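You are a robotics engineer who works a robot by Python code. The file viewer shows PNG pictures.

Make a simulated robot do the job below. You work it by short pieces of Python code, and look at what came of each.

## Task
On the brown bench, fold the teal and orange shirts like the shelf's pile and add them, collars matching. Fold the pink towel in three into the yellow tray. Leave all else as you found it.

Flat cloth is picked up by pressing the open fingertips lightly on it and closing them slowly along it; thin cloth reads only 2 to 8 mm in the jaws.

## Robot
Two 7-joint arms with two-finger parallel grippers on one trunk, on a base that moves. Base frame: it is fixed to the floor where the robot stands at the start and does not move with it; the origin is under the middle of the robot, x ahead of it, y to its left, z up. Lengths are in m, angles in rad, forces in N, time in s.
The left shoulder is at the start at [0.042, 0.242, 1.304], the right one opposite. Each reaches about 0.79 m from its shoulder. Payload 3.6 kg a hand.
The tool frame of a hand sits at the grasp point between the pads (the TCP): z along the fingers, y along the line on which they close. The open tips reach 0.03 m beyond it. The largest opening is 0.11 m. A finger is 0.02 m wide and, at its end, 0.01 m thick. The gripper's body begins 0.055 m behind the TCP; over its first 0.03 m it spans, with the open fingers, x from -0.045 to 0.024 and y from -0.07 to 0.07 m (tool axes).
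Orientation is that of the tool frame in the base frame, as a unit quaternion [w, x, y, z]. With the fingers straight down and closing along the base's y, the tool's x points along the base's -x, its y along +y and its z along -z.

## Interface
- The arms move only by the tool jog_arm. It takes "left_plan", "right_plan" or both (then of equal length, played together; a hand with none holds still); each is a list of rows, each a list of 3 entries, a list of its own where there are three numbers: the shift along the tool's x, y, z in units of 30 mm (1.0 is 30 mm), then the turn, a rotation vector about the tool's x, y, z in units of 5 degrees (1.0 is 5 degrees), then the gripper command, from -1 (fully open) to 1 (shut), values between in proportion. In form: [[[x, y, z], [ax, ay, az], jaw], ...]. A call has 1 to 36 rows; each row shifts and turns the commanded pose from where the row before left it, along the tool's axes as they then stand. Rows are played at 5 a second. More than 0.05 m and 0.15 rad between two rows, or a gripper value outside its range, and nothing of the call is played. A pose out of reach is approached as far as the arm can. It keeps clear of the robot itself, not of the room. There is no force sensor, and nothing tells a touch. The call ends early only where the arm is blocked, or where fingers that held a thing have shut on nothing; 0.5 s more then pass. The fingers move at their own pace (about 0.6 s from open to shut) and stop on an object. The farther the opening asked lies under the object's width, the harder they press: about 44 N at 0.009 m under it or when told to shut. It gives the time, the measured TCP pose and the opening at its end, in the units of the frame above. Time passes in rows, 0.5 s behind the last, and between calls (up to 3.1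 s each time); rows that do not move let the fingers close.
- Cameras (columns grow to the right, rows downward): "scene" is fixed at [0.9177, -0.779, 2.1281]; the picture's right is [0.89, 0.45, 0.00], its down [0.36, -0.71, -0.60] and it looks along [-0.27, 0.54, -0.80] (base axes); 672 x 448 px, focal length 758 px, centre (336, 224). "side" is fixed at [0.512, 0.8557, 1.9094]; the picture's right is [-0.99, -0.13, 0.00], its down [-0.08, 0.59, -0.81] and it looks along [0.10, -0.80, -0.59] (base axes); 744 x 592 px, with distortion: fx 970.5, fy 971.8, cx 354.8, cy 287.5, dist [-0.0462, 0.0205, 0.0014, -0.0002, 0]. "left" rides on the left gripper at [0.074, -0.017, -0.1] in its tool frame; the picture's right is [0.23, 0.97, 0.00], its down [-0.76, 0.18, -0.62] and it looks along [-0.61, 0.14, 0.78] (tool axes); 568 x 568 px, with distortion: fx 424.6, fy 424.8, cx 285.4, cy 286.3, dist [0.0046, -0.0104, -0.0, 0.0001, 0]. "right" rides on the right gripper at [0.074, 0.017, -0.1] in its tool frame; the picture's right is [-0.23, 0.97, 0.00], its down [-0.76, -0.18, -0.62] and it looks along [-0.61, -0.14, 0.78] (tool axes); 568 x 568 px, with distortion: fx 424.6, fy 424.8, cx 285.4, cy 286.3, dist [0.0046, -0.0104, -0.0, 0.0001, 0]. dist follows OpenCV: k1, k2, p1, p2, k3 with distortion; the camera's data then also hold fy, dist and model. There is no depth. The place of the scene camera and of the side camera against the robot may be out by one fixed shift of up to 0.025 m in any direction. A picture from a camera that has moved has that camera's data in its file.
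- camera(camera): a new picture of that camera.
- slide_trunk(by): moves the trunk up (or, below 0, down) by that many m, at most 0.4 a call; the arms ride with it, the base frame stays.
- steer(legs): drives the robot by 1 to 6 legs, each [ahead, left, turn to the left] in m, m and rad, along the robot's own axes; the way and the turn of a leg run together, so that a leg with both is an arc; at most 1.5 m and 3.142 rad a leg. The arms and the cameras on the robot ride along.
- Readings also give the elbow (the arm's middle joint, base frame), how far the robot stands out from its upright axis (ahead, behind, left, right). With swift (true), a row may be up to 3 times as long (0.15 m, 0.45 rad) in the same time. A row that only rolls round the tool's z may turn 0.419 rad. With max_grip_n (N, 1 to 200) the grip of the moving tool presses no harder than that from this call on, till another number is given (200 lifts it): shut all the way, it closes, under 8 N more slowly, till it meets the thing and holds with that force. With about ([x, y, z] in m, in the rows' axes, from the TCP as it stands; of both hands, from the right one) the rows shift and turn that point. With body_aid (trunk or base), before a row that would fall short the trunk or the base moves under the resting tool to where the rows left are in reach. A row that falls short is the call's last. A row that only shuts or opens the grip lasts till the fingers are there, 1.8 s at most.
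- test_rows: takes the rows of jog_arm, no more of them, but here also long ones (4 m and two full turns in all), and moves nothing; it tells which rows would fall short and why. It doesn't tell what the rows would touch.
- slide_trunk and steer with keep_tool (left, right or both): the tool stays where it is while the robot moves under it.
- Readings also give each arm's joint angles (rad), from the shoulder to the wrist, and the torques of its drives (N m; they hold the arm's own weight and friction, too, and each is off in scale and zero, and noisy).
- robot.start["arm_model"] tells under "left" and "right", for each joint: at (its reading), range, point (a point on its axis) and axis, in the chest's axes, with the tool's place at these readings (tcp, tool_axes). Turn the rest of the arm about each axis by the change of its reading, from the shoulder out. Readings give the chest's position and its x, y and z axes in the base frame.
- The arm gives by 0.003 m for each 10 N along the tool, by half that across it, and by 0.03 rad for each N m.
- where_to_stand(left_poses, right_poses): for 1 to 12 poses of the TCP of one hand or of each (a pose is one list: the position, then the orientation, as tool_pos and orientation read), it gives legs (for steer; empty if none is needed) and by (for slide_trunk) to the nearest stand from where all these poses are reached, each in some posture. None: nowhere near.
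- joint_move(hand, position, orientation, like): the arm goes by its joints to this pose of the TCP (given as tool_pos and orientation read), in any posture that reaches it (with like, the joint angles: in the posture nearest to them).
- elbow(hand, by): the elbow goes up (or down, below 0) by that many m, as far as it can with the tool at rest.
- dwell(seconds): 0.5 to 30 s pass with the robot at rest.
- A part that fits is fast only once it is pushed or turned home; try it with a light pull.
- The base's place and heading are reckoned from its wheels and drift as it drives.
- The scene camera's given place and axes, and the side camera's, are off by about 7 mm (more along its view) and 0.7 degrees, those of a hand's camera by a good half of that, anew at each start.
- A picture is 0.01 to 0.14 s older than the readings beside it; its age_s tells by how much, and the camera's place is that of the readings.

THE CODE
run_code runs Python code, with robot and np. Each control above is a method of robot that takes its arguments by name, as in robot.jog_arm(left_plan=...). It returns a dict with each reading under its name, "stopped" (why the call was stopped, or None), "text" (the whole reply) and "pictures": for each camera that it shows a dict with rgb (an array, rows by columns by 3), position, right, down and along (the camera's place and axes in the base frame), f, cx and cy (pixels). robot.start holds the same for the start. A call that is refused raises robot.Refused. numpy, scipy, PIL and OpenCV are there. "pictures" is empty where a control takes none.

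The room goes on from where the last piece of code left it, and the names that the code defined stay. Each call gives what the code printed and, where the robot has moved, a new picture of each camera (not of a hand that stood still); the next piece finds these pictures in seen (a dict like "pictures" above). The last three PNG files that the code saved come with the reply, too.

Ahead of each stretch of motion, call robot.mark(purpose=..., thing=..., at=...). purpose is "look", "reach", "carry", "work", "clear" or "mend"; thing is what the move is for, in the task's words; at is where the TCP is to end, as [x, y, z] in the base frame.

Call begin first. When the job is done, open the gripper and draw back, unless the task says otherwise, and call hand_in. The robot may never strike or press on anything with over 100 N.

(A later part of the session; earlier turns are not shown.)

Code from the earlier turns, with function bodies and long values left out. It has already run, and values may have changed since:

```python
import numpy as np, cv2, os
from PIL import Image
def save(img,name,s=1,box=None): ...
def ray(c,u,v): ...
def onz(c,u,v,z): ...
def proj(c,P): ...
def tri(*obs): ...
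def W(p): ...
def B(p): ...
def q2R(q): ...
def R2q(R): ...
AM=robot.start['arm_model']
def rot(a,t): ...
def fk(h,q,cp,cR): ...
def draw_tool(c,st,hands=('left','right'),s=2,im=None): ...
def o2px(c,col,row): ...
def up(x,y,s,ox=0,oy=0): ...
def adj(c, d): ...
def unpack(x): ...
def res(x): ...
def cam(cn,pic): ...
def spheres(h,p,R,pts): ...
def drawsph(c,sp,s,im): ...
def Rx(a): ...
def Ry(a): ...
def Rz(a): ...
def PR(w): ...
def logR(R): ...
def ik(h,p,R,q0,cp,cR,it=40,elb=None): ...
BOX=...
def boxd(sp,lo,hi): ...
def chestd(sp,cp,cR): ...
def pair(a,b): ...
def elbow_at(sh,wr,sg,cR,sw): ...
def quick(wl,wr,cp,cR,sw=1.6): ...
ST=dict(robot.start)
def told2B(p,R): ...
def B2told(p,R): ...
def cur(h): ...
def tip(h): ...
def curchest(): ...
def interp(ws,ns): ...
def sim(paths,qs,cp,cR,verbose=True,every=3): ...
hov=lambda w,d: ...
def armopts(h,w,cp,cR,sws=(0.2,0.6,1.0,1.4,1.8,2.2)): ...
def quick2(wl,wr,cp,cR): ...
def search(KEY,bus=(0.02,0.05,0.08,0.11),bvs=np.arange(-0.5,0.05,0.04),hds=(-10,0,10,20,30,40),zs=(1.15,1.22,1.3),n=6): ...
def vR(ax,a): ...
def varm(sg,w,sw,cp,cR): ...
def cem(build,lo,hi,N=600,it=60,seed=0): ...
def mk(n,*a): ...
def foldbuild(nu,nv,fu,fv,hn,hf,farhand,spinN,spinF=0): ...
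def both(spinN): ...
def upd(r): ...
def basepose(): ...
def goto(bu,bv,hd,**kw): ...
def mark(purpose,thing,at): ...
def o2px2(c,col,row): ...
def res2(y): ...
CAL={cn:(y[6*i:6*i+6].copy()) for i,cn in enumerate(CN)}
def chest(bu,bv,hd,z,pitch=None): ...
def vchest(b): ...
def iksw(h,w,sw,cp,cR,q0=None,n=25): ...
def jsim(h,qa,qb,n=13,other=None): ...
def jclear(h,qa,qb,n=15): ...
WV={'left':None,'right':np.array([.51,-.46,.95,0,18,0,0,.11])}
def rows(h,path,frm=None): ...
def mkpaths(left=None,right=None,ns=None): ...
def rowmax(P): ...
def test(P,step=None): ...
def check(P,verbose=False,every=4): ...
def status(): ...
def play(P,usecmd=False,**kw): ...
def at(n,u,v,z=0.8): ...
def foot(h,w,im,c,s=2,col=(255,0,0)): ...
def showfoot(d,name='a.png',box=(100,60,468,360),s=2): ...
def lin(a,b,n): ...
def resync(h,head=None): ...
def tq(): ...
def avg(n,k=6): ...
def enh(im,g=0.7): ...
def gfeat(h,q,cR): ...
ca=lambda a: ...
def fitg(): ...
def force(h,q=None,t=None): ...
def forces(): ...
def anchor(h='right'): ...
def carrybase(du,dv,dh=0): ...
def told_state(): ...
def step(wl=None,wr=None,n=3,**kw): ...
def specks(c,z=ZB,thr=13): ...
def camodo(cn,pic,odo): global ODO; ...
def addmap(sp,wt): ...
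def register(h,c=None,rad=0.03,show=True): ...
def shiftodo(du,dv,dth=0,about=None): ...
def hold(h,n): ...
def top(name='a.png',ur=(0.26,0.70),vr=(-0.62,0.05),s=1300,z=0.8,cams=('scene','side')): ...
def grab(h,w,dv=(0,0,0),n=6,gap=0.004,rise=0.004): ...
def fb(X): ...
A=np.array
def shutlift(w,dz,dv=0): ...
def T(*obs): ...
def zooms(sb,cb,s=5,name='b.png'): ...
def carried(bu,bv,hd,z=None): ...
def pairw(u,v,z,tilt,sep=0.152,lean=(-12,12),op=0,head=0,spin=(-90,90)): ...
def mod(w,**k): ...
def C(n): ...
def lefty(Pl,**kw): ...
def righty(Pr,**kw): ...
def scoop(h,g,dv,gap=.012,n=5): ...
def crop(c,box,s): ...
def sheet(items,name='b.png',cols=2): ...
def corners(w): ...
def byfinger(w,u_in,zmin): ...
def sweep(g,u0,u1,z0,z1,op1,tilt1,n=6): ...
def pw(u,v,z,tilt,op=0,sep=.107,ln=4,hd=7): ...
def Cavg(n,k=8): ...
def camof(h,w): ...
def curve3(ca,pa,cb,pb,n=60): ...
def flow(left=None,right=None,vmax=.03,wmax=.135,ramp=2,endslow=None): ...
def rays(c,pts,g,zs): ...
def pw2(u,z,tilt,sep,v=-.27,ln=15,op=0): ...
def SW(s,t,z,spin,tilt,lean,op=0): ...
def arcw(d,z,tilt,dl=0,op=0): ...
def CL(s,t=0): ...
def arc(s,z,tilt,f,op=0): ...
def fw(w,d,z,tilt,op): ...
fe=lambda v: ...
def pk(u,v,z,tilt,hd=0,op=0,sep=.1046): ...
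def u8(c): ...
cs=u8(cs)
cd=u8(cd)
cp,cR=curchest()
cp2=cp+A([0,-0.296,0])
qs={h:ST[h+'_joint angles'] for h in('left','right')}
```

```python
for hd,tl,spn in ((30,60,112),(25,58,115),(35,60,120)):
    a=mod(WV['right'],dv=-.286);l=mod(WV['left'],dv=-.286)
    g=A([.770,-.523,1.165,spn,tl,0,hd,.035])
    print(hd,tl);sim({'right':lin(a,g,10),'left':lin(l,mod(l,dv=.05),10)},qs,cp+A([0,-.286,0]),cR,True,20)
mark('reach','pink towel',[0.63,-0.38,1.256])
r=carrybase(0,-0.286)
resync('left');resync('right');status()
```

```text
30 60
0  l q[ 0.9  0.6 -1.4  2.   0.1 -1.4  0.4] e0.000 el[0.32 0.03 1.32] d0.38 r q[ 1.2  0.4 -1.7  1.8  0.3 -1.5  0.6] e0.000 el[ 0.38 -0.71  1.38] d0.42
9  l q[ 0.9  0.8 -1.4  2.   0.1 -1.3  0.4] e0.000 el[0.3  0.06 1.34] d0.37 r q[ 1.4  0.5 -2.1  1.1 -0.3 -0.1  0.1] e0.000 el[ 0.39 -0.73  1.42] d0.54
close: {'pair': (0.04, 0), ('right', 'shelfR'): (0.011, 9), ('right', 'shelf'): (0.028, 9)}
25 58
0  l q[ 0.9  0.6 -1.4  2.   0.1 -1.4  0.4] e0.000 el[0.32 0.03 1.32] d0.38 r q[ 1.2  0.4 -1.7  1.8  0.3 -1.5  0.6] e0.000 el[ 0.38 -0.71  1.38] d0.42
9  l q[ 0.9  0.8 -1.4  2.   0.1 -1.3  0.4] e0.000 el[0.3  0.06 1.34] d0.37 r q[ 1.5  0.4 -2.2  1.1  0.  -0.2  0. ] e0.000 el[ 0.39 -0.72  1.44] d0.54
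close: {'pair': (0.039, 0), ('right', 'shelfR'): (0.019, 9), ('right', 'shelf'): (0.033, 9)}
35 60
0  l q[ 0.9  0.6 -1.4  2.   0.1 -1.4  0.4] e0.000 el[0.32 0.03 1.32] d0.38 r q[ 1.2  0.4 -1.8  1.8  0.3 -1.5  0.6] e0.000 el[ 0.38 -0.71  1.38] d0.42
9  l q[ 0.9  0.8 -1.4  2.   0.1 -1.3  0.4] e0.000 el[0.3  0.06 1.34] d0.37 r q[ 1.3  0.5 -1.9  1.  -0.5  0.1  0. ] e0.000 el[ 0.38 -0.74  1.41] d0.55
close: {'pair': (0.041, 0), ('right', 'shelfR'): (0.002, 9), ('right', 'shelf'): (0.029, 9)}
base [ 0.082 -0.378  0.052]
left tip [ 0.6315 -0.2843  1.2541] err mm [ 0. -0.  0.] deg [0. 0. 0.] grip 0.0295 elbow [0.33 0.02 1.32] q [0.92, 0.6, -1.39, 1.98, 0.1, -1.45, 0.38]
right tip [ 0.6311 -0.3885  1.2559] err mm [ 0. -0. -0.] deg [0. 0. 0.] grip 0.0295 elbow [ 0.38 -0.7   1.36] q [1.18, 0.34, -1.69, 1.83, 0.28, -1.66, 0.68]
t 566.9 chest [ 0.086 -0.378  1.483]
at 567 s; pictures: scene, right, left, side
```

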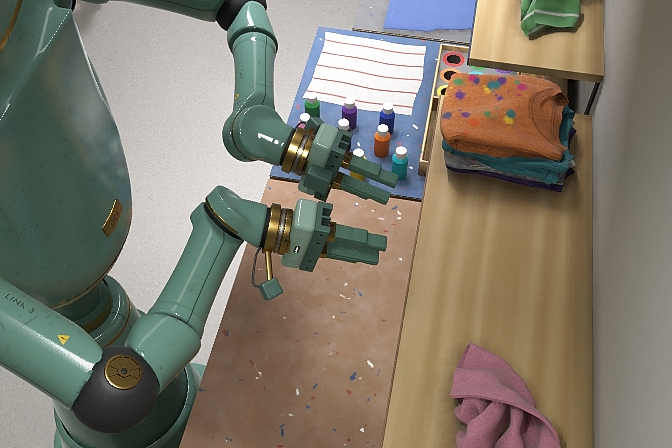

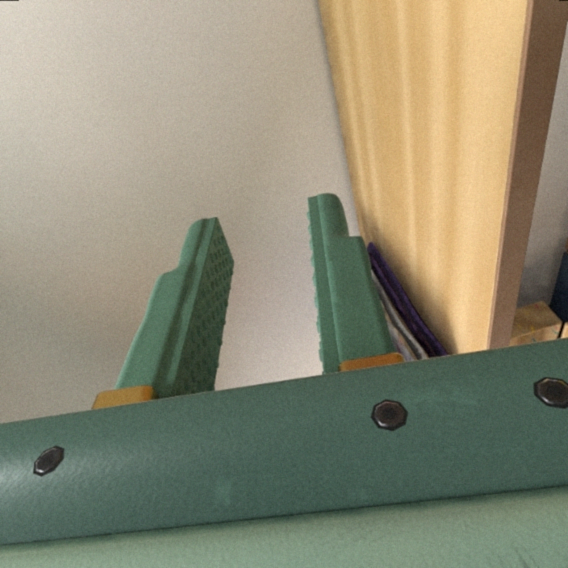

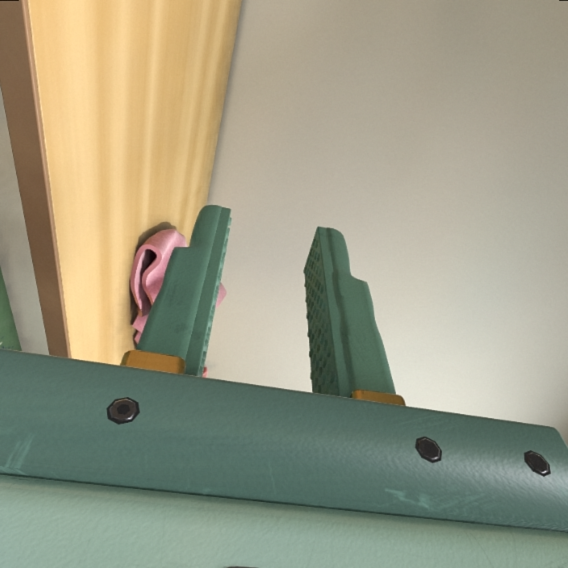

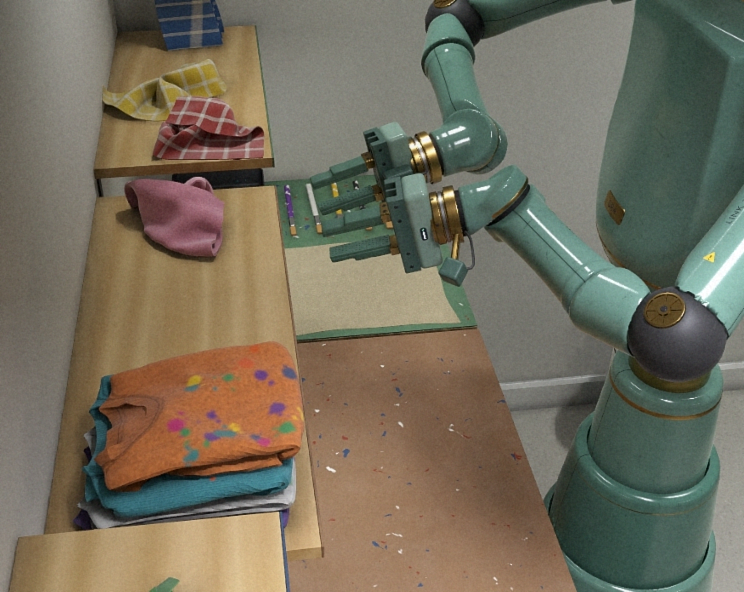

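```python
def ovl(c,box,s,ws,col=(255,0,0)):
    im=crop(c,box,s).copy()
    for w in ws:
        p,R=PR(w)
        for sg in(-1,1):
            o=w[7]/2;pts=np.array([[-.01,sg*o,.03],[.01,sg*o,.03],[.01,sg*(o+.008),.03],[-.01,sg*(o+.008),.03]])@R.T+p
            cv2.polylines(im,[np.round((proj(c,W(pts))+.5-A(box[:2]))*s-.5).astype(np.int32)],True,col,1,cv2.LINE_AA)
    return im
cs=u8(Cavg('scene',6));cd=u8(Cavg('side',6))
Image.fromarray(np.hstack([ovl(cs,(330,160,430,280),7,WV.values()),ovl(cd,(290,155,390,275),7,WV.values())])).save('d.png')
```

```text
at 567 s; pictures: d.png
```

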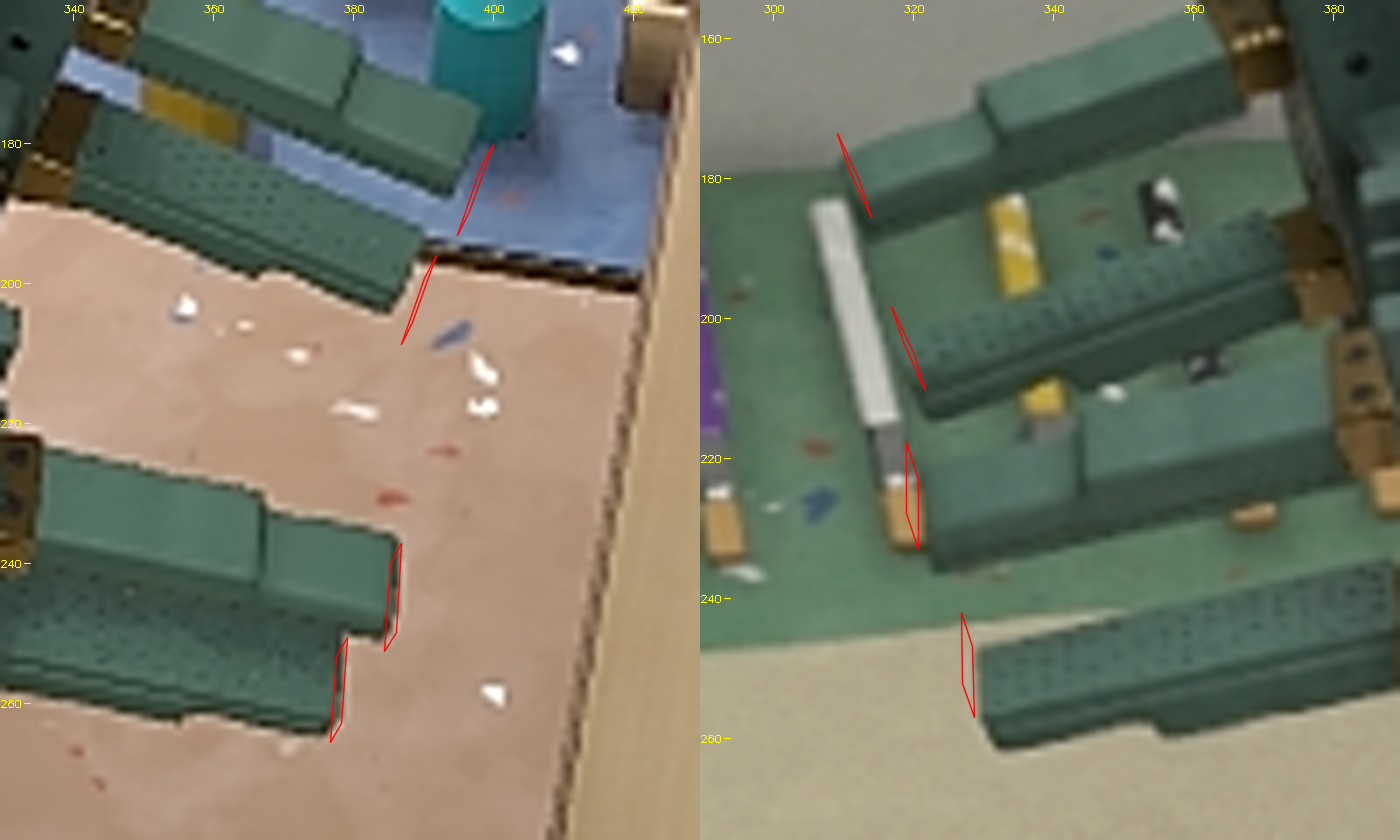

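```python
shiftodo(-0.002,0.004)
pre=A([.718,-.535,1.205,115,57,0,20,.04])
P=flow(None,[A([.665,-.48,1.245,103,66,2,12,.036]),pre],vmax=.028)
print(len(P['right']));check(P,True,2)
c=camof('right',pre);print(proj(c,W([[.753,-.538,1.159],[.772,-.437,1.136],[.884,-.574,1.183],[.76,-.6,1.13]])).round())
print(test(P))
```

```text
9
0  r q[ 1.2  0.4 -1.7  1.8  0.3 -1.6  0.6] e0.000 el[ 0.38 -0.7   1.37] d0.41
2  r q[ 1.3  0.5 -1.8  1.9  0.3 -1.4  0.5] e0.000 el[ 0.38 -0.74  1.4 ] d0.40
4  r q[ 1.5  0.6 -1.9  1.9  0.4 -1.1  0.2] e0.000 el[ 0.37 -0.78  1.44] d0.41
6  r q[ 1.6  0.7 -2.   1.7  0.4 -0.7 -0.1] e0.000 el[ 0.37 -0.78  1.47] d0.44
8  r q[ 1.6  0.6 -2.1  1.6  0.4 -0.6 -0.2] e0.000 el[ 0.37 -0.78  1.47] d0.47
close: {'pair': (0.024, 0), ('right', 'shelfR'): (0.041, 8)}
[[ 342.  144.]
 [ 281.  240.]
 [ 198. -129.]
 [ 474.   -5.]]
test (step 1): every row is in reach {'right': (np.float64(0.028), np.float64(0.114))}
None
at 567 s; pictures: scene, side
```

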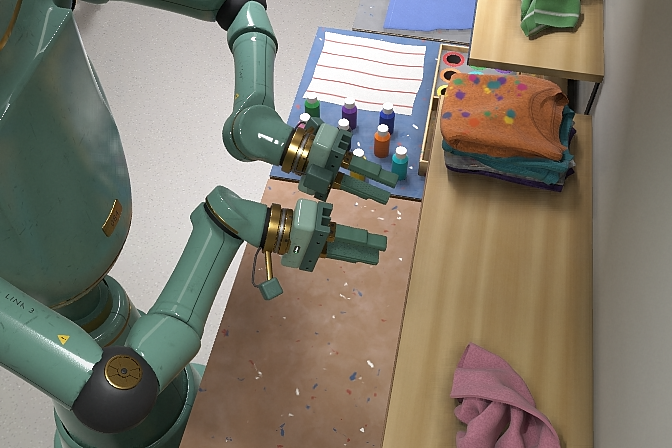

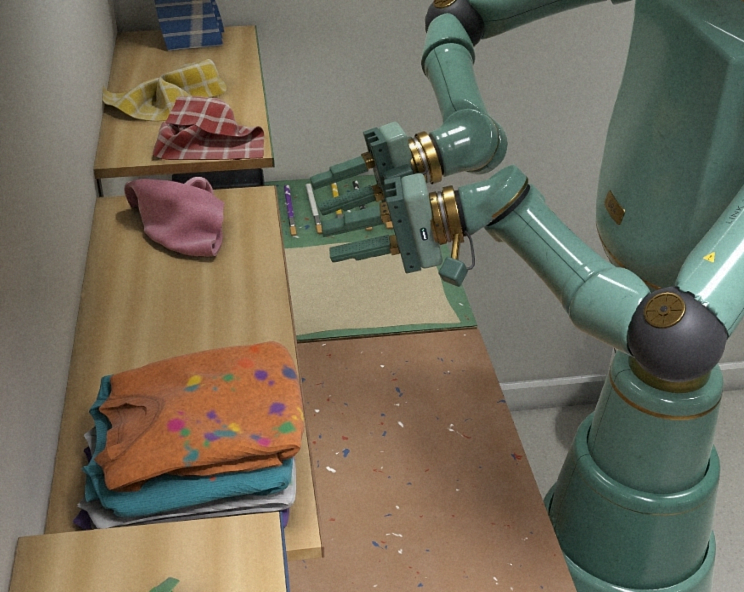

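```python
mark('reach','pink towel',pre[:3])
r=play(P,usecmd=False)
cr=u8(Cavg('right',4));cl=u8(Cavg('left',4))
Image.fromarray(np.hstack([crop(cr,(150,0,568,380),2),crop(cl,(60,180,269,370),4)])).save('d.png')
```

```text
left tip [ 0.6296 -0.2794  1.254 ] err mm [ 0.2  1.  -0.1] deg [-0.2  0.1 -0. ] grip 0.0295 elbow [0.32 0.02 1.32] q [0.92, 0.6, -1.39, 1.98, 0.11, -1.45, 0.38]
right tip [ 0.7181 -0.5341  1.2048] err mm [ 0.1  0.9 -0.3] deg [ 0.  -0.2 -0.1] grip 0.0396 elbow [ 0.37 -0.78  1.47] q [1.6, 0.62, -2.12, 1.56, 0.39, -0.56, -0.21]
t 569.0 chest [ 0.084 -0.373  1.482]
at 569 s; pictures: scene, right, side, d.png
```

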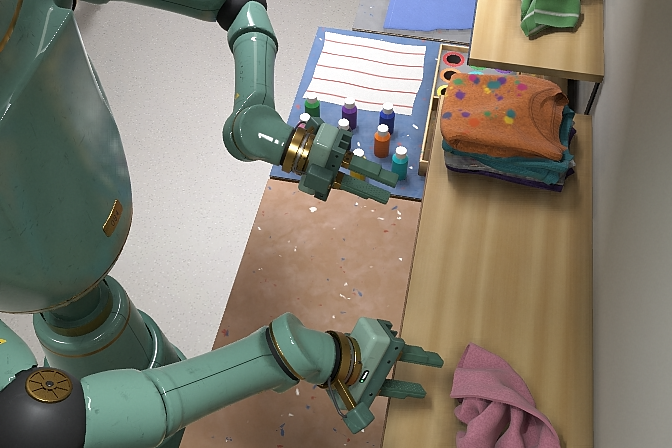

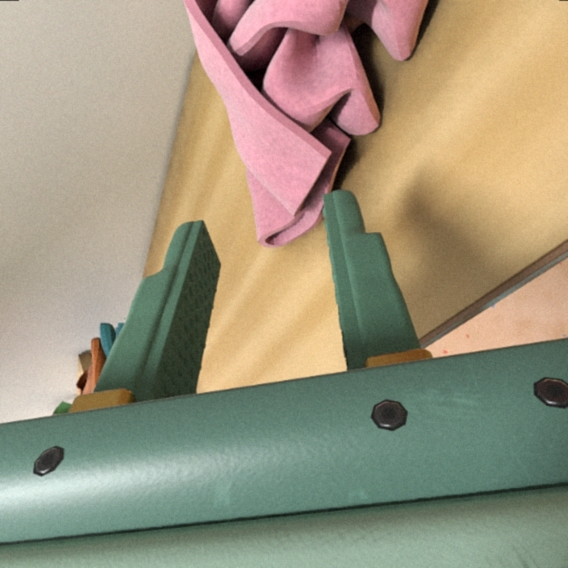

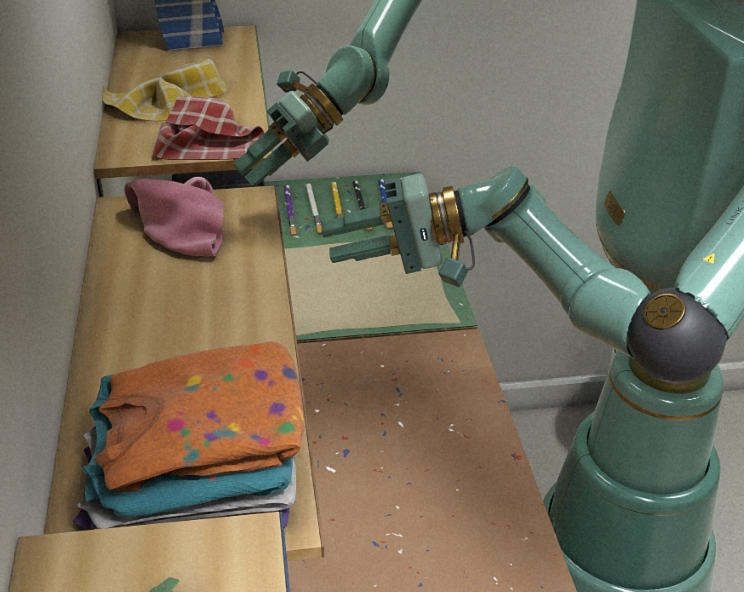

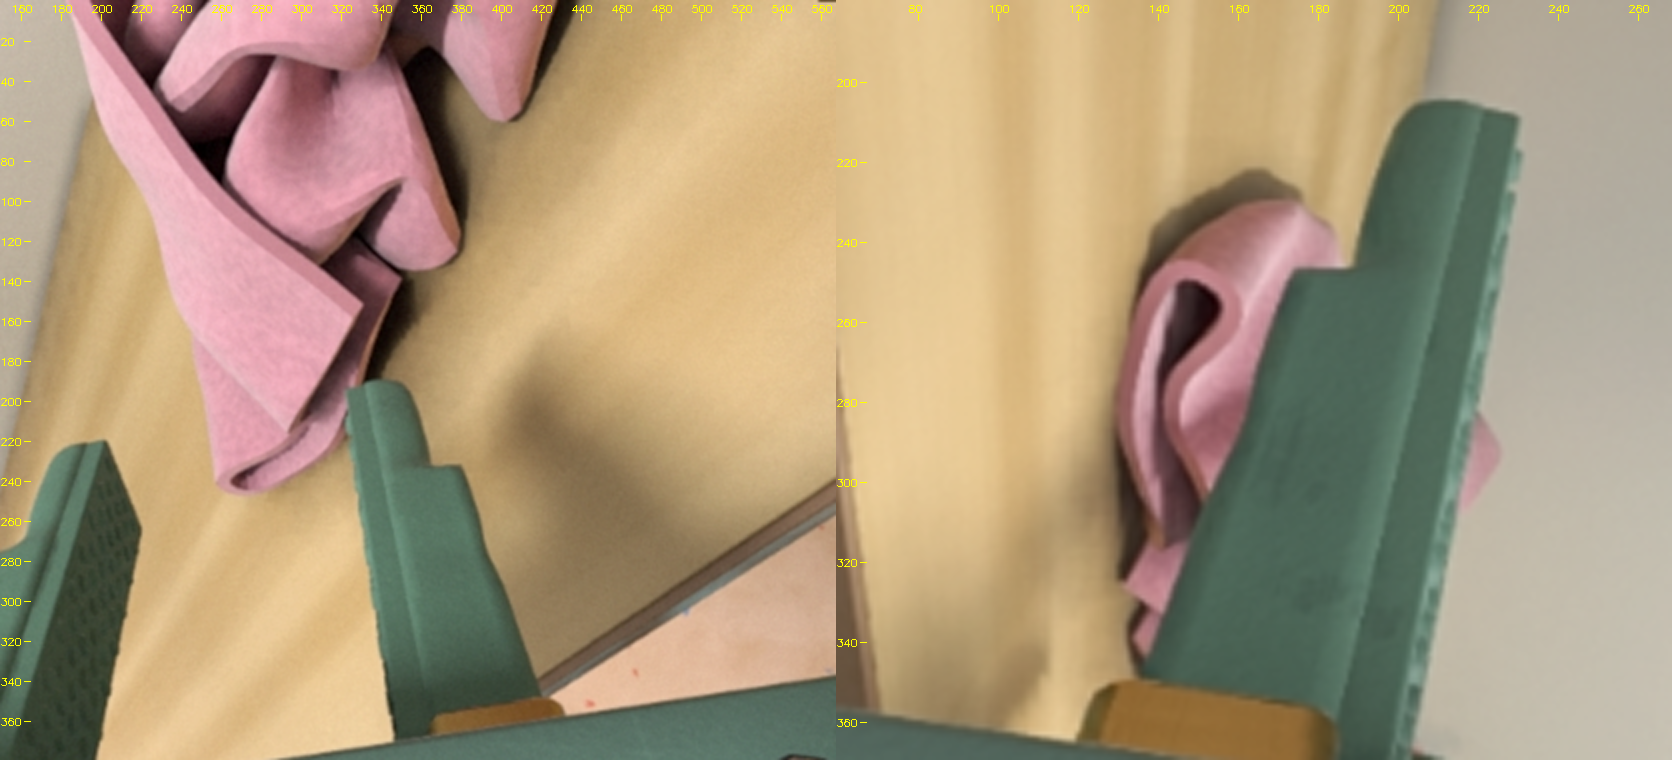

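```python
cs=u8(Cavg('scene',6));cd=u8(Cavg('side',6))
print('K1',T((cr,331,152),(cs,450,397)),T((cr,331,152),(cd,223,202)))
print('K2',T((cr,350,139),(cl,140,316)), B(onz(cr,350,139,1.133)).round(3))
print('fold',T((cr,262,241),(cl,147,244)),T((cr,262,241),(cs,470,342)))
print('kink',T((cr,296,215),(cs,456,368)))
print('lump tip',B(onz(cr,378,124,1.135)).round(3),T((cr,378,124),(cl,131,324)),T((cr,378,124),(cs,454,411)))
print('lump top');curve3(cr,[(300,127),(263,90),(330,103),(350,90)],cs,[(454,411),(460,404),(462,400),(470,398),(478,402),(480,412),(467,422)])
print('edge1');curve3(cr,[(310,133),(290,115),(262,88),(230,52),(200,12)],cs,[(450,397),(465,396),(480,397),(500,402),(520,410),(540,421)])
print(AM['left']['range'])
Image.fromarray(np.hstack([crop(cr,(220,40,420,260),4),np.pad(crop(cs,(440,340,520,428),10),((0,0),(0,0),(0,0)))])).save('d.png')
```

```text
K1 (array([ 0.753, -0.534,  1.152]), [0.001, 0.001]) (array([ 0.751, -0.537,  1.158]), [0.0024, 0.0024])
K2 (array([ 0.76 , -0.534,  1.137]), [0.0001, 0.0001]) [ 0.763 -0.531  1.133]
fold (array([ 0.769, -0.441,  1.14 ]), [0.0038, 0.0038]) (array([ 0.773, -0.44 ,  1.142]), [0.0012, 0.0012])
kink (array([ 0.757, -0.486,  1.146]), [0.0015, 0.0015])
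lump tip [ 0.753 -0.549  1.135] (array([ 0.756, -0.546,  1.13 ]), [0.0003, 0.0003]) (array([ 0.763, -0.539,  1.12 ]), [0.0002, 0.0002])
lump top
(300, 127) [464. 399.] [ 0.771 -0.535  1.158] [0.003, 0.003]
(263, 90) [469. 398.] [ 0.776 -0.546  1.182] [0.0, 0.0]
(330, 103) [479. 405.] [ 0.796 -0.525  1.121] [0.0, 0.0]
(350, 90) [479. 413.] [ 0.799 -0.531  1.109] [0.0, 0.0]
edge1
(310, 133) [454. 397.] [ 0.758 -0.539  1.164] [0.0, 0.0]
(290, 115) [466. 396.] [ 0.773 -0.536  1.165] [0.0001, 0.0001]
(262, 88) [478. 397.] [ 0.789 -0.537  1.172] [0.0, 0.0]
(230, 52) [490. 400.] [ 0.803 -0.543  1.184] [0.0, 0.0]
(200, 12) [504. 403.] [ 0.819 -0.549  1.192] [0.0001, 0.0001]
[[-1.15192  2.96706]
 [-0.40143  2.56563]
 [-2.56563  2.56563]
 [ 0.03491  2.51327]
 [-2.86234  2.86234]
 [-2.86234  2.86234]
 [-3.00197  3.00197]]
at 569 s; pictures: d.png
```

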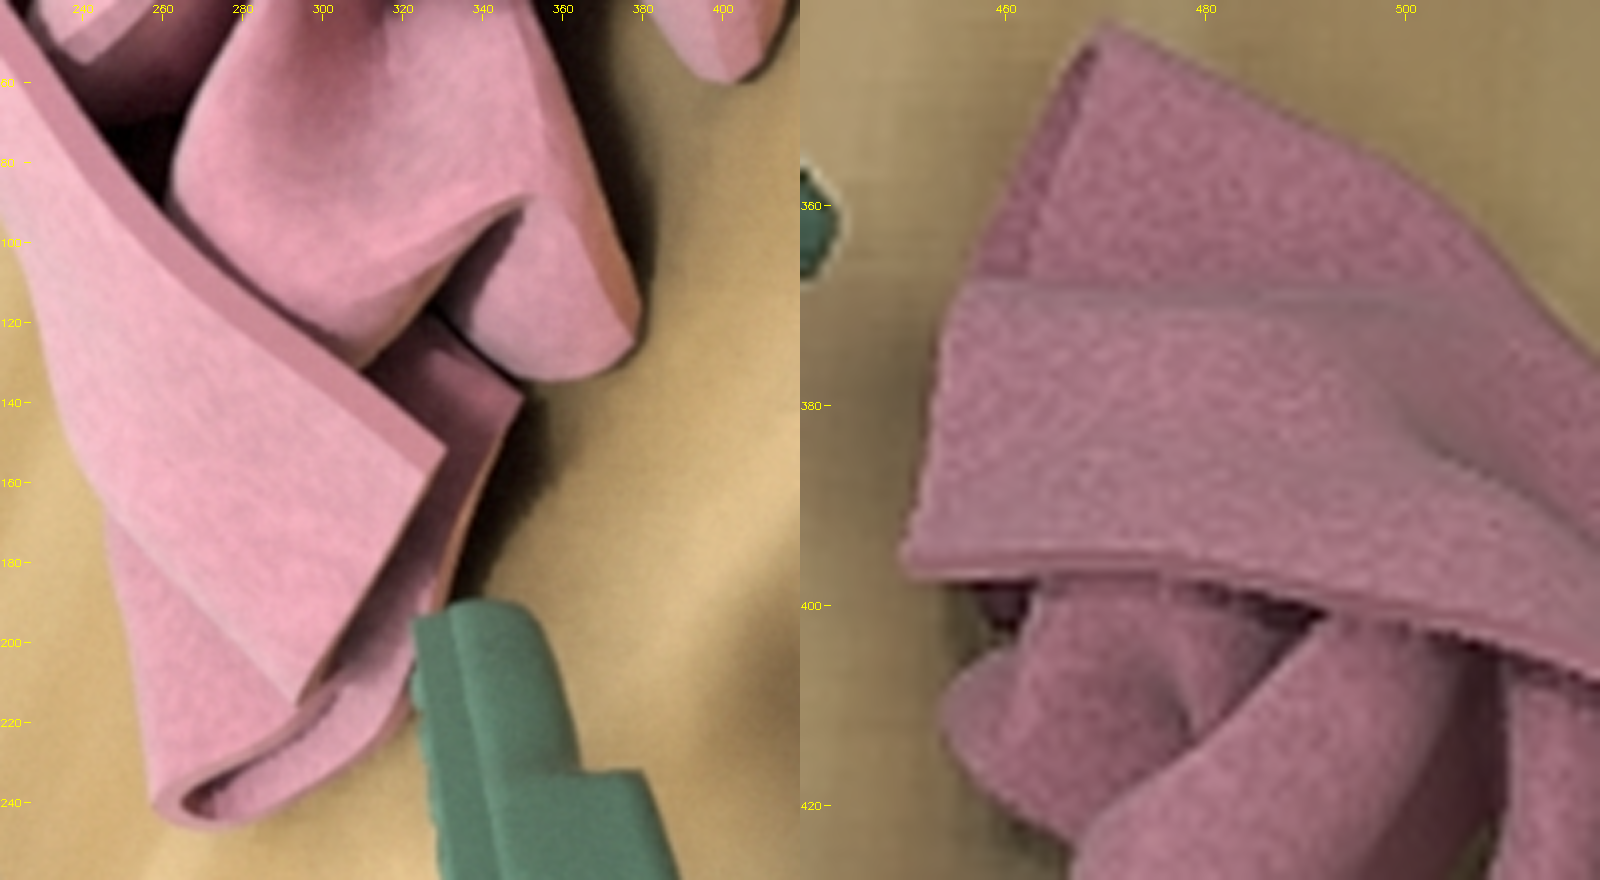

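```python
g0=A([.75,-.521,1.17,98,66,0,5,.052])
w1=byfinger(g0,.736,1.146);w2=byfinger(g0,.753,1.139);w3=byfinger(g0,.771,1.1365)
print(w1.round(4),w3.round(4))
P=flow(None,[w1],vmax=.014,wmax=.08)
Pt={'right':np.vstack([P['right'],[w2,w3]])}
print(len(P['right']));q_=check(Pt,True,2)
def bodyclear(w):
    p,R=PR(w);g=np.array([[x,y,z] for x in np.linspace(-.045,.024,8) for y in np.linspace(-.07,.07,15) for z in np.linspace(-.085,-.055,4)])@R.T+p
    return boxd(np.c_[g,np.zeros(len(g))],*BOX['shelf']).min().round(4)
print(bodyclear(w1),bodyclear(w3))
p,R=PR(w3);cp,cR=curchest();sp=spheres('right',p,R,fk('right',q_['right'],cp,cR)[2]);print(np.c_[sp,boxd(sp,*BOX['shelfR'])][10:].round(3))
for zz in (1.17,1.19,1.21,1.23): print(zz,B(onz(cd,272,158,zz)).round(3),B(onz(cd,95,169,zz)).round(3))
```

```text
[ 0.7461 -0.521   1.178  98.     66.      0.      5.      0.052 ] [ 0.7811 -0.521   1.1685 98.     66.      0.      5.      0.052 ]
9
0  r q[ 1.6  0.6 -2.1  1.5  0.4 -0.6 -0.2] e0.000 el[ 0.37 -0.78  1.47] d0.47
2  r q[ 1.5  0.6 -2.   1.5  0.4 -0.7 -0.1] e0.000 el[ 0.37 -0.77  1.45] d0.47
4  r q[ 1.4  0.6 -1.9  1.5  0.3 -0.8  0.1] e0.000 el[ 0.37 -0.76  1.42] d0.48
6  r q[ 1.3  0.5 -1.8  1.4  0.3 -0.9  0.2] e0.000 el[ 0.37 -0.75  1.4 ] d0.49
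8  r q[ 1.3  0.5 -1.8  1.4  0.2 -0.9  0.3] e0.000 el[ 0.38 -0.74  1.39] d0.50
10  r q[ 1.3  0.4 -1.8  1.2  0.2 -0.8  0.3] e0.000 el[ 0.39 -0.71  1.38] d0.53
close: {('right', 'shelfR'): (0.002, 10), ('right', 'shelf'): (0.019, 10)}
0.0378 0.0076
[[ 0.525 -0.587  1.294  0.05   0.114]
 [ 0.553 -0.563  1.276  0.049  0.096]
 [ 0.581 -0.539  1.258  0.048  0.088]
 [ 0.617 -0.535  1.242  0.04   0.076]
 [ 0.64  -0.533  1.232  0.04   0.07 ]
 [ 0.691 -0.518  1.251  0.034  0.093]
 [ 0.676 -0.525  1.215  0.034  0.081]
 [ 0.66  -0.532  1.178  0.034  0.074]
 [ 0.662 -0.497  1.215  0.025  0.118]
 [ 0.659 -0.617  1.221  0.022  0.002]
 [ 0.727 -0.526  1.193  0.02   0.094]
 [ 0.763 -0.523  1.177  0.018  0.099]]
1.17 [ 0.675 -0.641  1.17 ] [ 0.945 -0.64   1.17 ]
1.19 [ 0.676 -0.605  1.19 ] [ 0.939 -0.604  1.19 ]
1.21 [ 0.678 -0.569  1.21 ] [ 0.933 -0.568  1.21 ]
1.23 [ 0.679 -0.532  1.23 ] [ 0.927 -0.532  1.23 ]
at 569 s; pictures: none, as the robot has not moved
```

```python
BOX['shelfR']=([0.672,-1.4,1.14],[0.96,-0.635,1.18])
cr0=cr
P=flow(None,[w1],vmax=.016,wmax=.1)
mark('reach','pink towel',w3[:3])
r=play(P,usecmd=True)
cr=u8(Cavg('right',4));cs=u8(Cavg('scene',6))
Image.fromarray(np.hstack([ovl(cr,(150,60,410,320),3,[w3]),ovl(cs,(400,340,530,470),6,[WV['right']]).repeat(1,0)[:780] if False else np.pad(ovl(cs,(400,340,530,448),6,[WV['right']]),((0,132),(0,0),(0,0)))])).save('d.png')
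```

```text
left tip [ 0.6296 -0.2794  1.254 ] err mm [ 0.2  1.  -0.1] deg [-0.2  0.1 -0. ] grip 0.0295 elbow [0.32 0.02 1.32] q [0.92, 0.6, -1.39, 1.98, 0.11, -1.45, 0.38]
right tip [ 0.746  -0.5201  1.1782] err mm [-0.1  1.   0.2] deg [-0.2  0.  -0.1] grip 0.0526 elbow [ 0.37 -0.74  1.39] q [1.26, 0.5, -1.79, 1.4, 0.23, -0.95, 0.28]
t 571.1 chest [ 0.084 -0.373  1.482]
at 571 s; pictures: scene, right, side, d.png
```

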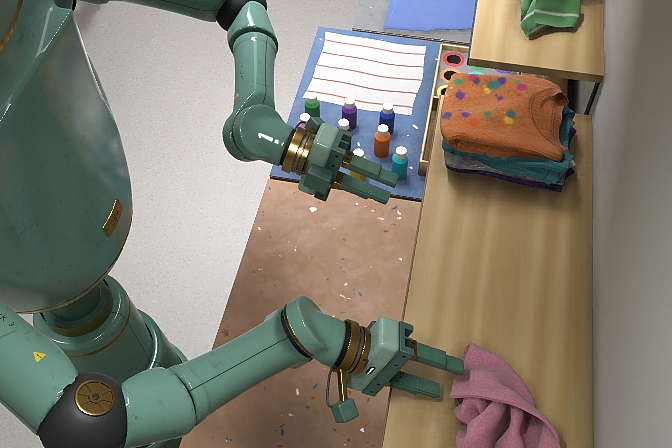

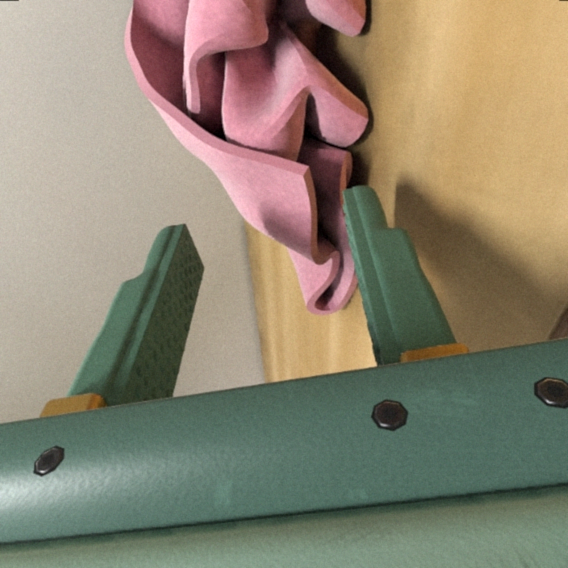

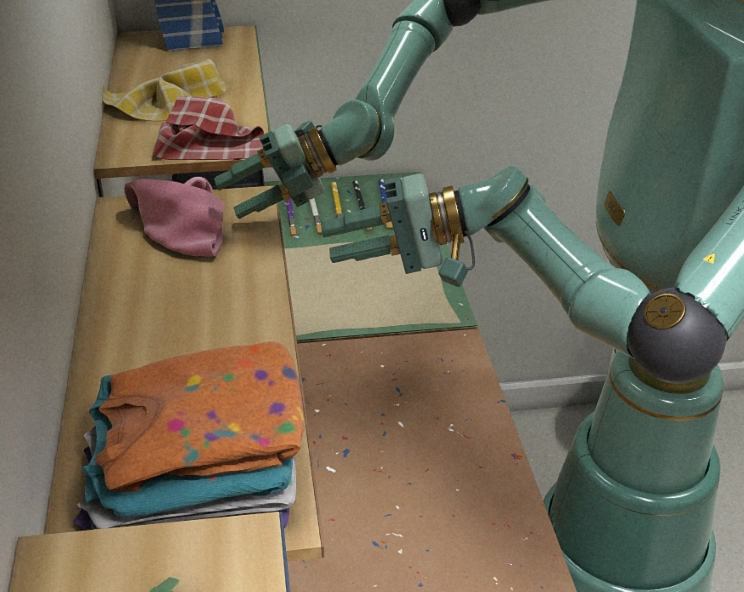

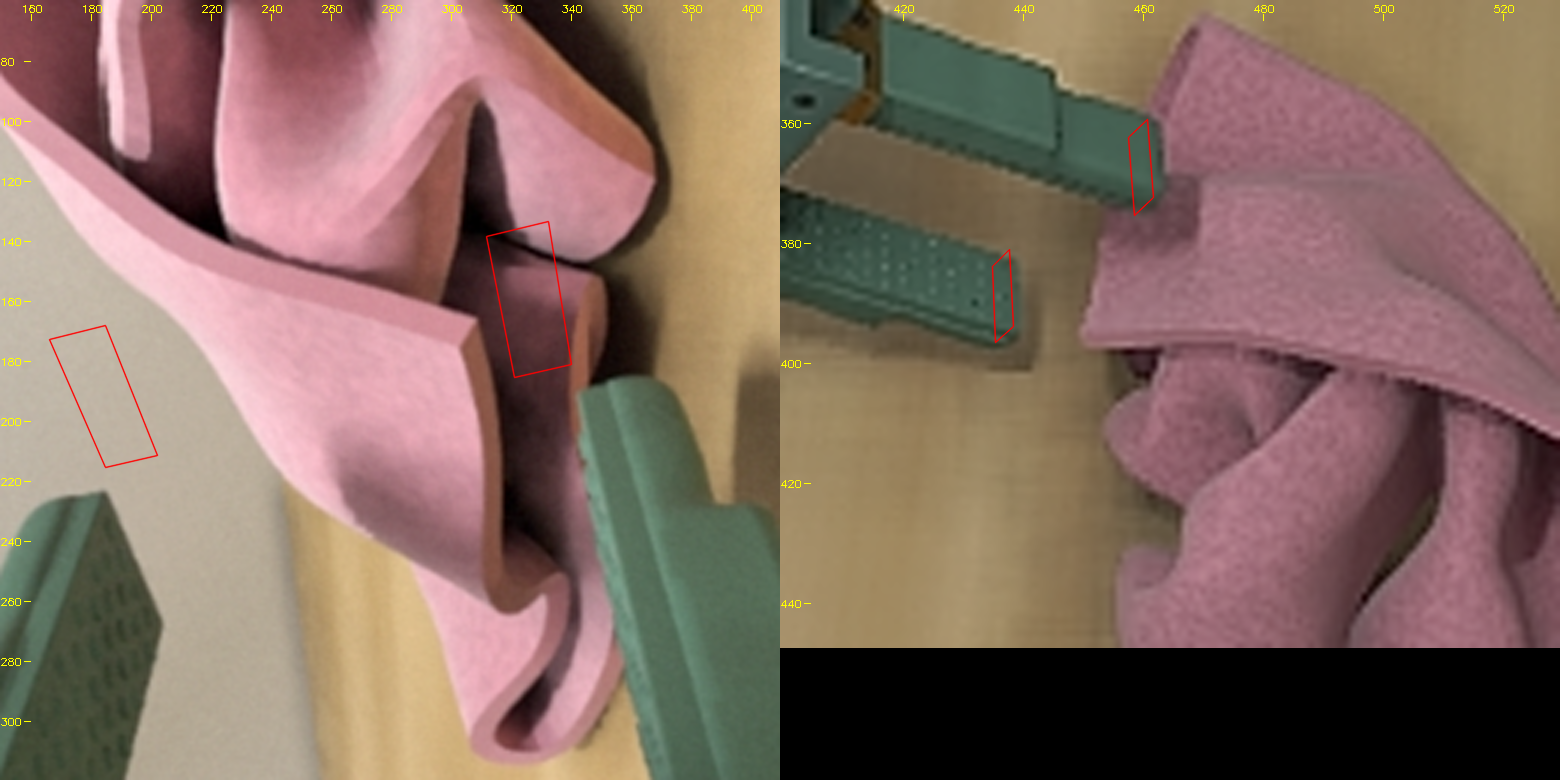

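```python
print('K1 under',T((cr,308,165),(cr0,331,152)),T((cr,308,165),(cs,450,397)),'top',T((cr,303,175),(cr0,326,158)))
print('K2 top',T((cr,346,152),(cr0,350,139)))
print('kink',T((cr,313,260),(cr0,294,216)))
print('lump',T((cr,308,90),(cr0,350,89)),T((cr,367,120),(cr0,379,121)))
for pt in [(300,140),(304,115),(296,160)]:
    o,r_=ray(cr,*pt);o=B(o);r_=B(r_);print(pt,[(o+r_*(v-o[1])/r_[1]).round(3).tolist() for v in(-.545,-.535,-.525)])
curve3(cr,[(304,115),(300,140),(296,160)],cr0,[(350,90),(335,103),(322,117),(308,131)])
```

```text
K1 under (array([ 0.746, -0.54 ,  1.161]), [0.0002, 0.0002]) (array([ 0.753, -0.537,  1.158]), [0.0008, 0.0008]) top (array([ 0.744, -0.538,  1.164]), [0.0004, 0.0004])
K2 top (array([ 0.758, -0.535,  1.139]), [0.0007, 0.0007])
kink (array([ 0.746, -0.499,  1.16 ]), [0.0001, 0.0001])
lump (array([ 0.761, -0.558,  1.153]), [0.0006, 0.0006]) (array([ 0.755, -0.547,  1.133]), [0.0015, 0.0015])
(300, 140) [[0.754, -0.545, 1.16], [0.774, -0.535, 1.15], [0.794, -0.525, 1.141]]
(304, 115) [[0.772, -0.545, 1.149], [0.795, -0.535, 1.138], [0.818, -0.525, 1.127]]
(296, 160) [[0.742, -0.545, 1.167], [0.76, -0.535, 1.159], [0.778, -0.525, 1.151]]
(304, 115) [333. 105.] [ 0.764 -0.548  1.153] [0.0, 0.0]
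(300, 140) [319. 120.] [ 0.767 -0.539  1.154] [0.0, 0.0]
(296, 160) [309. 130.] [ 0.769 -0.531  1.155] [0.0004, 0.0004]
at 571 s; pictures: none, as the robot has not moved
```

```python
g0=mod(g0,v=-.5235)
w2=byfinger(g0,.748,1.1425);w2b=byfinger(g0,.759,1.1415);w3=byfinger(g0,.7645,1.1418)
cl_=[byfinger(mod(g0,op=o),.7645+.0015*t,1.1418+.012*t) for t,o in zip((.25,.5,.75,1),(.042,.032,.022,.014))]
e=mod(cl_[-1],op=0)
P={'right':np.array([byfinger(g0,.740,1.1445),w2,w2b,w3]+cl_+[mod(cl_[-1],op=.012),e,e])}
print(P['right'].round(4));check(P,False);print(bodyclear(w3),bodyclear(e))
r=play(P,usecmd=True)
cr=u8(Cavg('right',2));cs=u8(Cavg('scene',4))
sheet([(cr,(150,60,410,320),3),(cs,(400,340,530,448),6)],'d.png')
```

```text
[[ 0.7501 -0.5235  1.1765 98.     66.      0.      5.      0.052 ]
 [ 0.7581 -0.5235  1.1745 98.     66.      0.      5.      0.052 ]
 [ 0.7691 -0.5235  1.1735 98.     66.      0.      5.      0.052 ]
 [ 0.7746 -0.5235  1.1738 98.     66.      0.      5.      0.052 ]
 [ 0.773  -0.5235  1.1723 98.     66.      0.      5.      0.042 ]
 [ 0.7715 -0.5235  1.1708 98.     66.      0.      5.      0.032 ]
 [ 0.7699 -0.5235  1.1693 98.     66.      0.      5.      0.022 ]
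 [ 0.7687 -0.5235  1.1686 98.     66.      0.      5.      0.014 ]
 [ 0.7687 -0.5235  1.1686 98.     66.      0.      5.      0.012 ]
 [ 0.7687 -0.5235  1.1686 98.     66.      0.      5.      0.    ]
 [ 0.7687 -0.5235  1.1686 98.     66.      0.      5.      0.    ]]
close: {('right', 'shelf'): (0.023, 6), ('right', 'shelfR'): (0.029, 10)}
0.0155 0.0155
left tip [ 0.6297 -0.2793  1.254 ] err mm [ 0.2  1.1 -0.1] deg [-0.2  0.1 -0. ] grip 0.0295 elbow [0.32 0.02 1.32] q [0.92, 0.6, -1.39, 1.98, 0.1, -1.45, 0.38]
right tip [ 0.7692 -0.5222  1.1689] err mm [0.5 1.4 0.3] deg [-0.1  0.  -0. ] grip 0.0032 elbow [ 0.38 -0.72  1.38] q [1.26, 0.44, -1.81, 1.24, 0.2, -0.84, 0.27]
t 576.1 chest [ 0.084 -0.373  1.483]
at 576 s; pictures: scene, right, side, d.png
```

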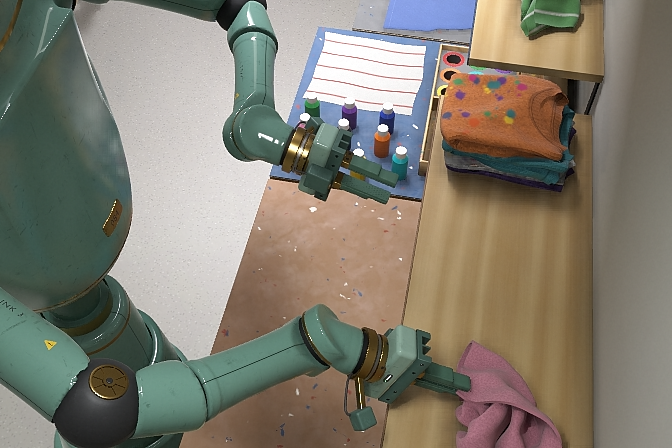

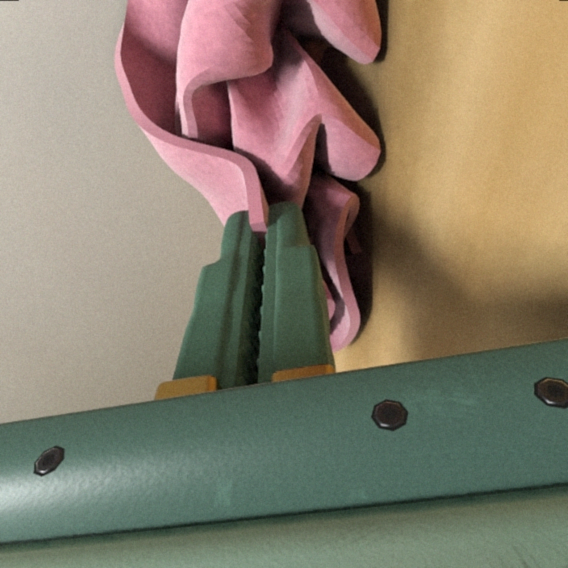

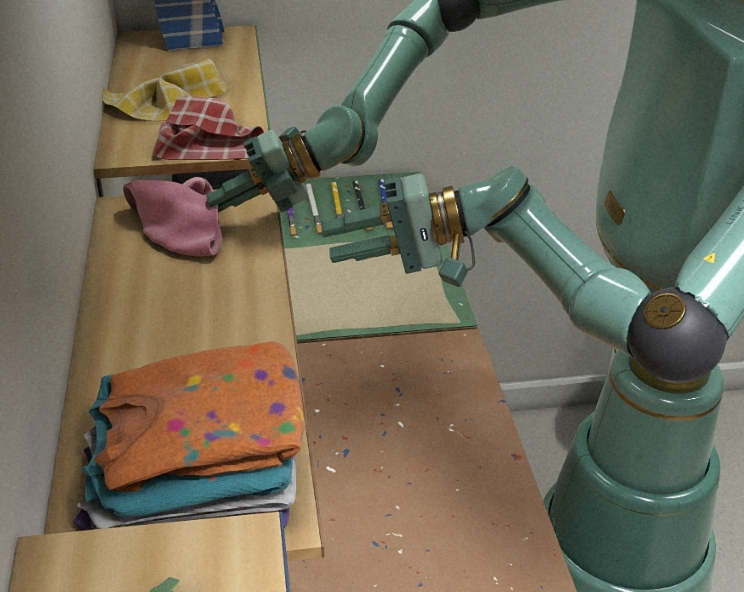

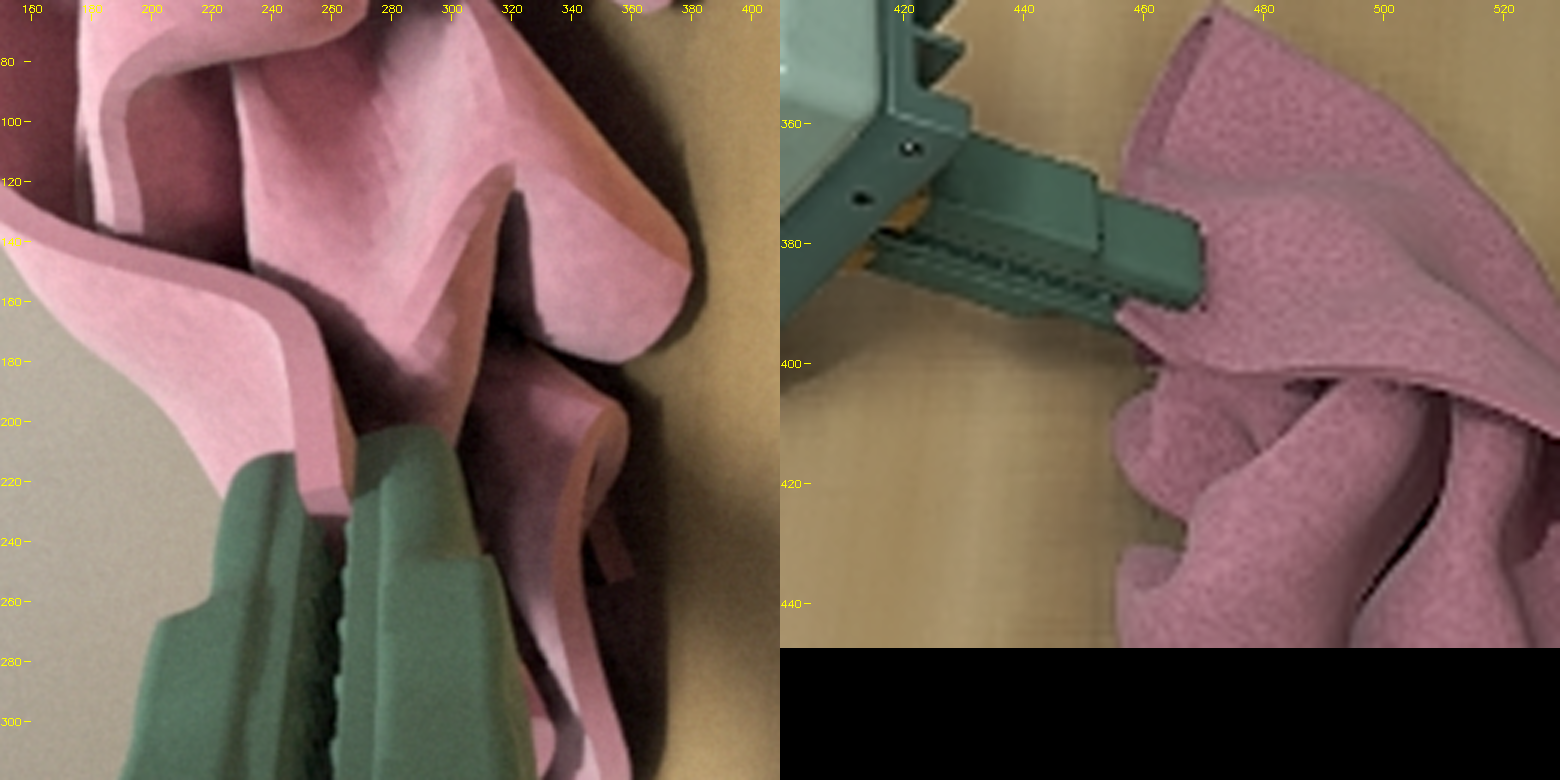

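```python
a1=A([.768,-.515,1.23,96,60,0,5,0]);a2=A([.765,-.485,1.35,92,50,0,5,0]);a3=A([.762,-.465,1.455,90,45,0,5,0])
P=flow(None,[a1,a2,a3],vmax=.024)
print(len(P['right']));check(P,True,3)
mark('carry','pink towel',a3[:3])
r=play(P,usecmd=True)
cs=u8(Cavg('scene',4));cd=u8(Cavg('side',4))
sheet([(cs,(400,230,620,448),4),(cd,(80,0,300,280),3)],'d.png')
```

```text
15
0  r q[ 1.3  0.4 -1.8  1.3  0.2 -0.8  0.2] e0.000 el[ 0.38 -0.72  1.39] d0.52
3  r q[ 1.5  0.5 -1.8  1.4  0.6 -0.9  0.1] e0.000 el[ 0.39 -0.73  1.44] d0.50
6  r q[ 1.6  0.4 -1.8  1.4  1.  -1.  -0.1] e0.000 el[ 0.4  -0.72  1.49] d0.50
9  r q[ 1.8  0.4 -1.8  1.3  1.3 -1.1 -0.2] e0.000 el[ 0.4  -0.7   1.53] d0.51
12  r q[ 1.9  0.3 -1.7  1.2  1.6 -1.3 -0.3] e0.000 el[ 0.4  -0.68  1.57] d0.53
14  r q[ 1.9  0.3 -1.7  1.1  1.7 -1.3 -0.3] e0.000 el[ 0.4  -0.67  1.58] d0.54
close: {('right', 'shelf'): (0.032, 0), ('right', 'shelfR'): (0.036, 0)}
left tip [ 0.6297 -0.2791  1.254 ] err mm [ 0.2  1.3 -0.1] deg [-0.2  0.1 -0. ] grip 0.0295 elbow [0.32 0.02 1.32] q [0.92, 0.6, -1.39, 1.98, 0.1, -1.45, 0.38]
right tip [ 0.7627 -0.4633  1.4553] err mm [0.7 1.7 0.3] deg [-0.  -0.1  0.1] grip 0.0029 elbow [ 0.4  -0.67  1.58] q [1.9, 0.28, -1.7, 1.14, 1.66, -1.31, -0.33]
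t 579.8 chest [ 0.084 -0.372  1.483]
at 581 s; pictures: scene, right, side, d.png
```

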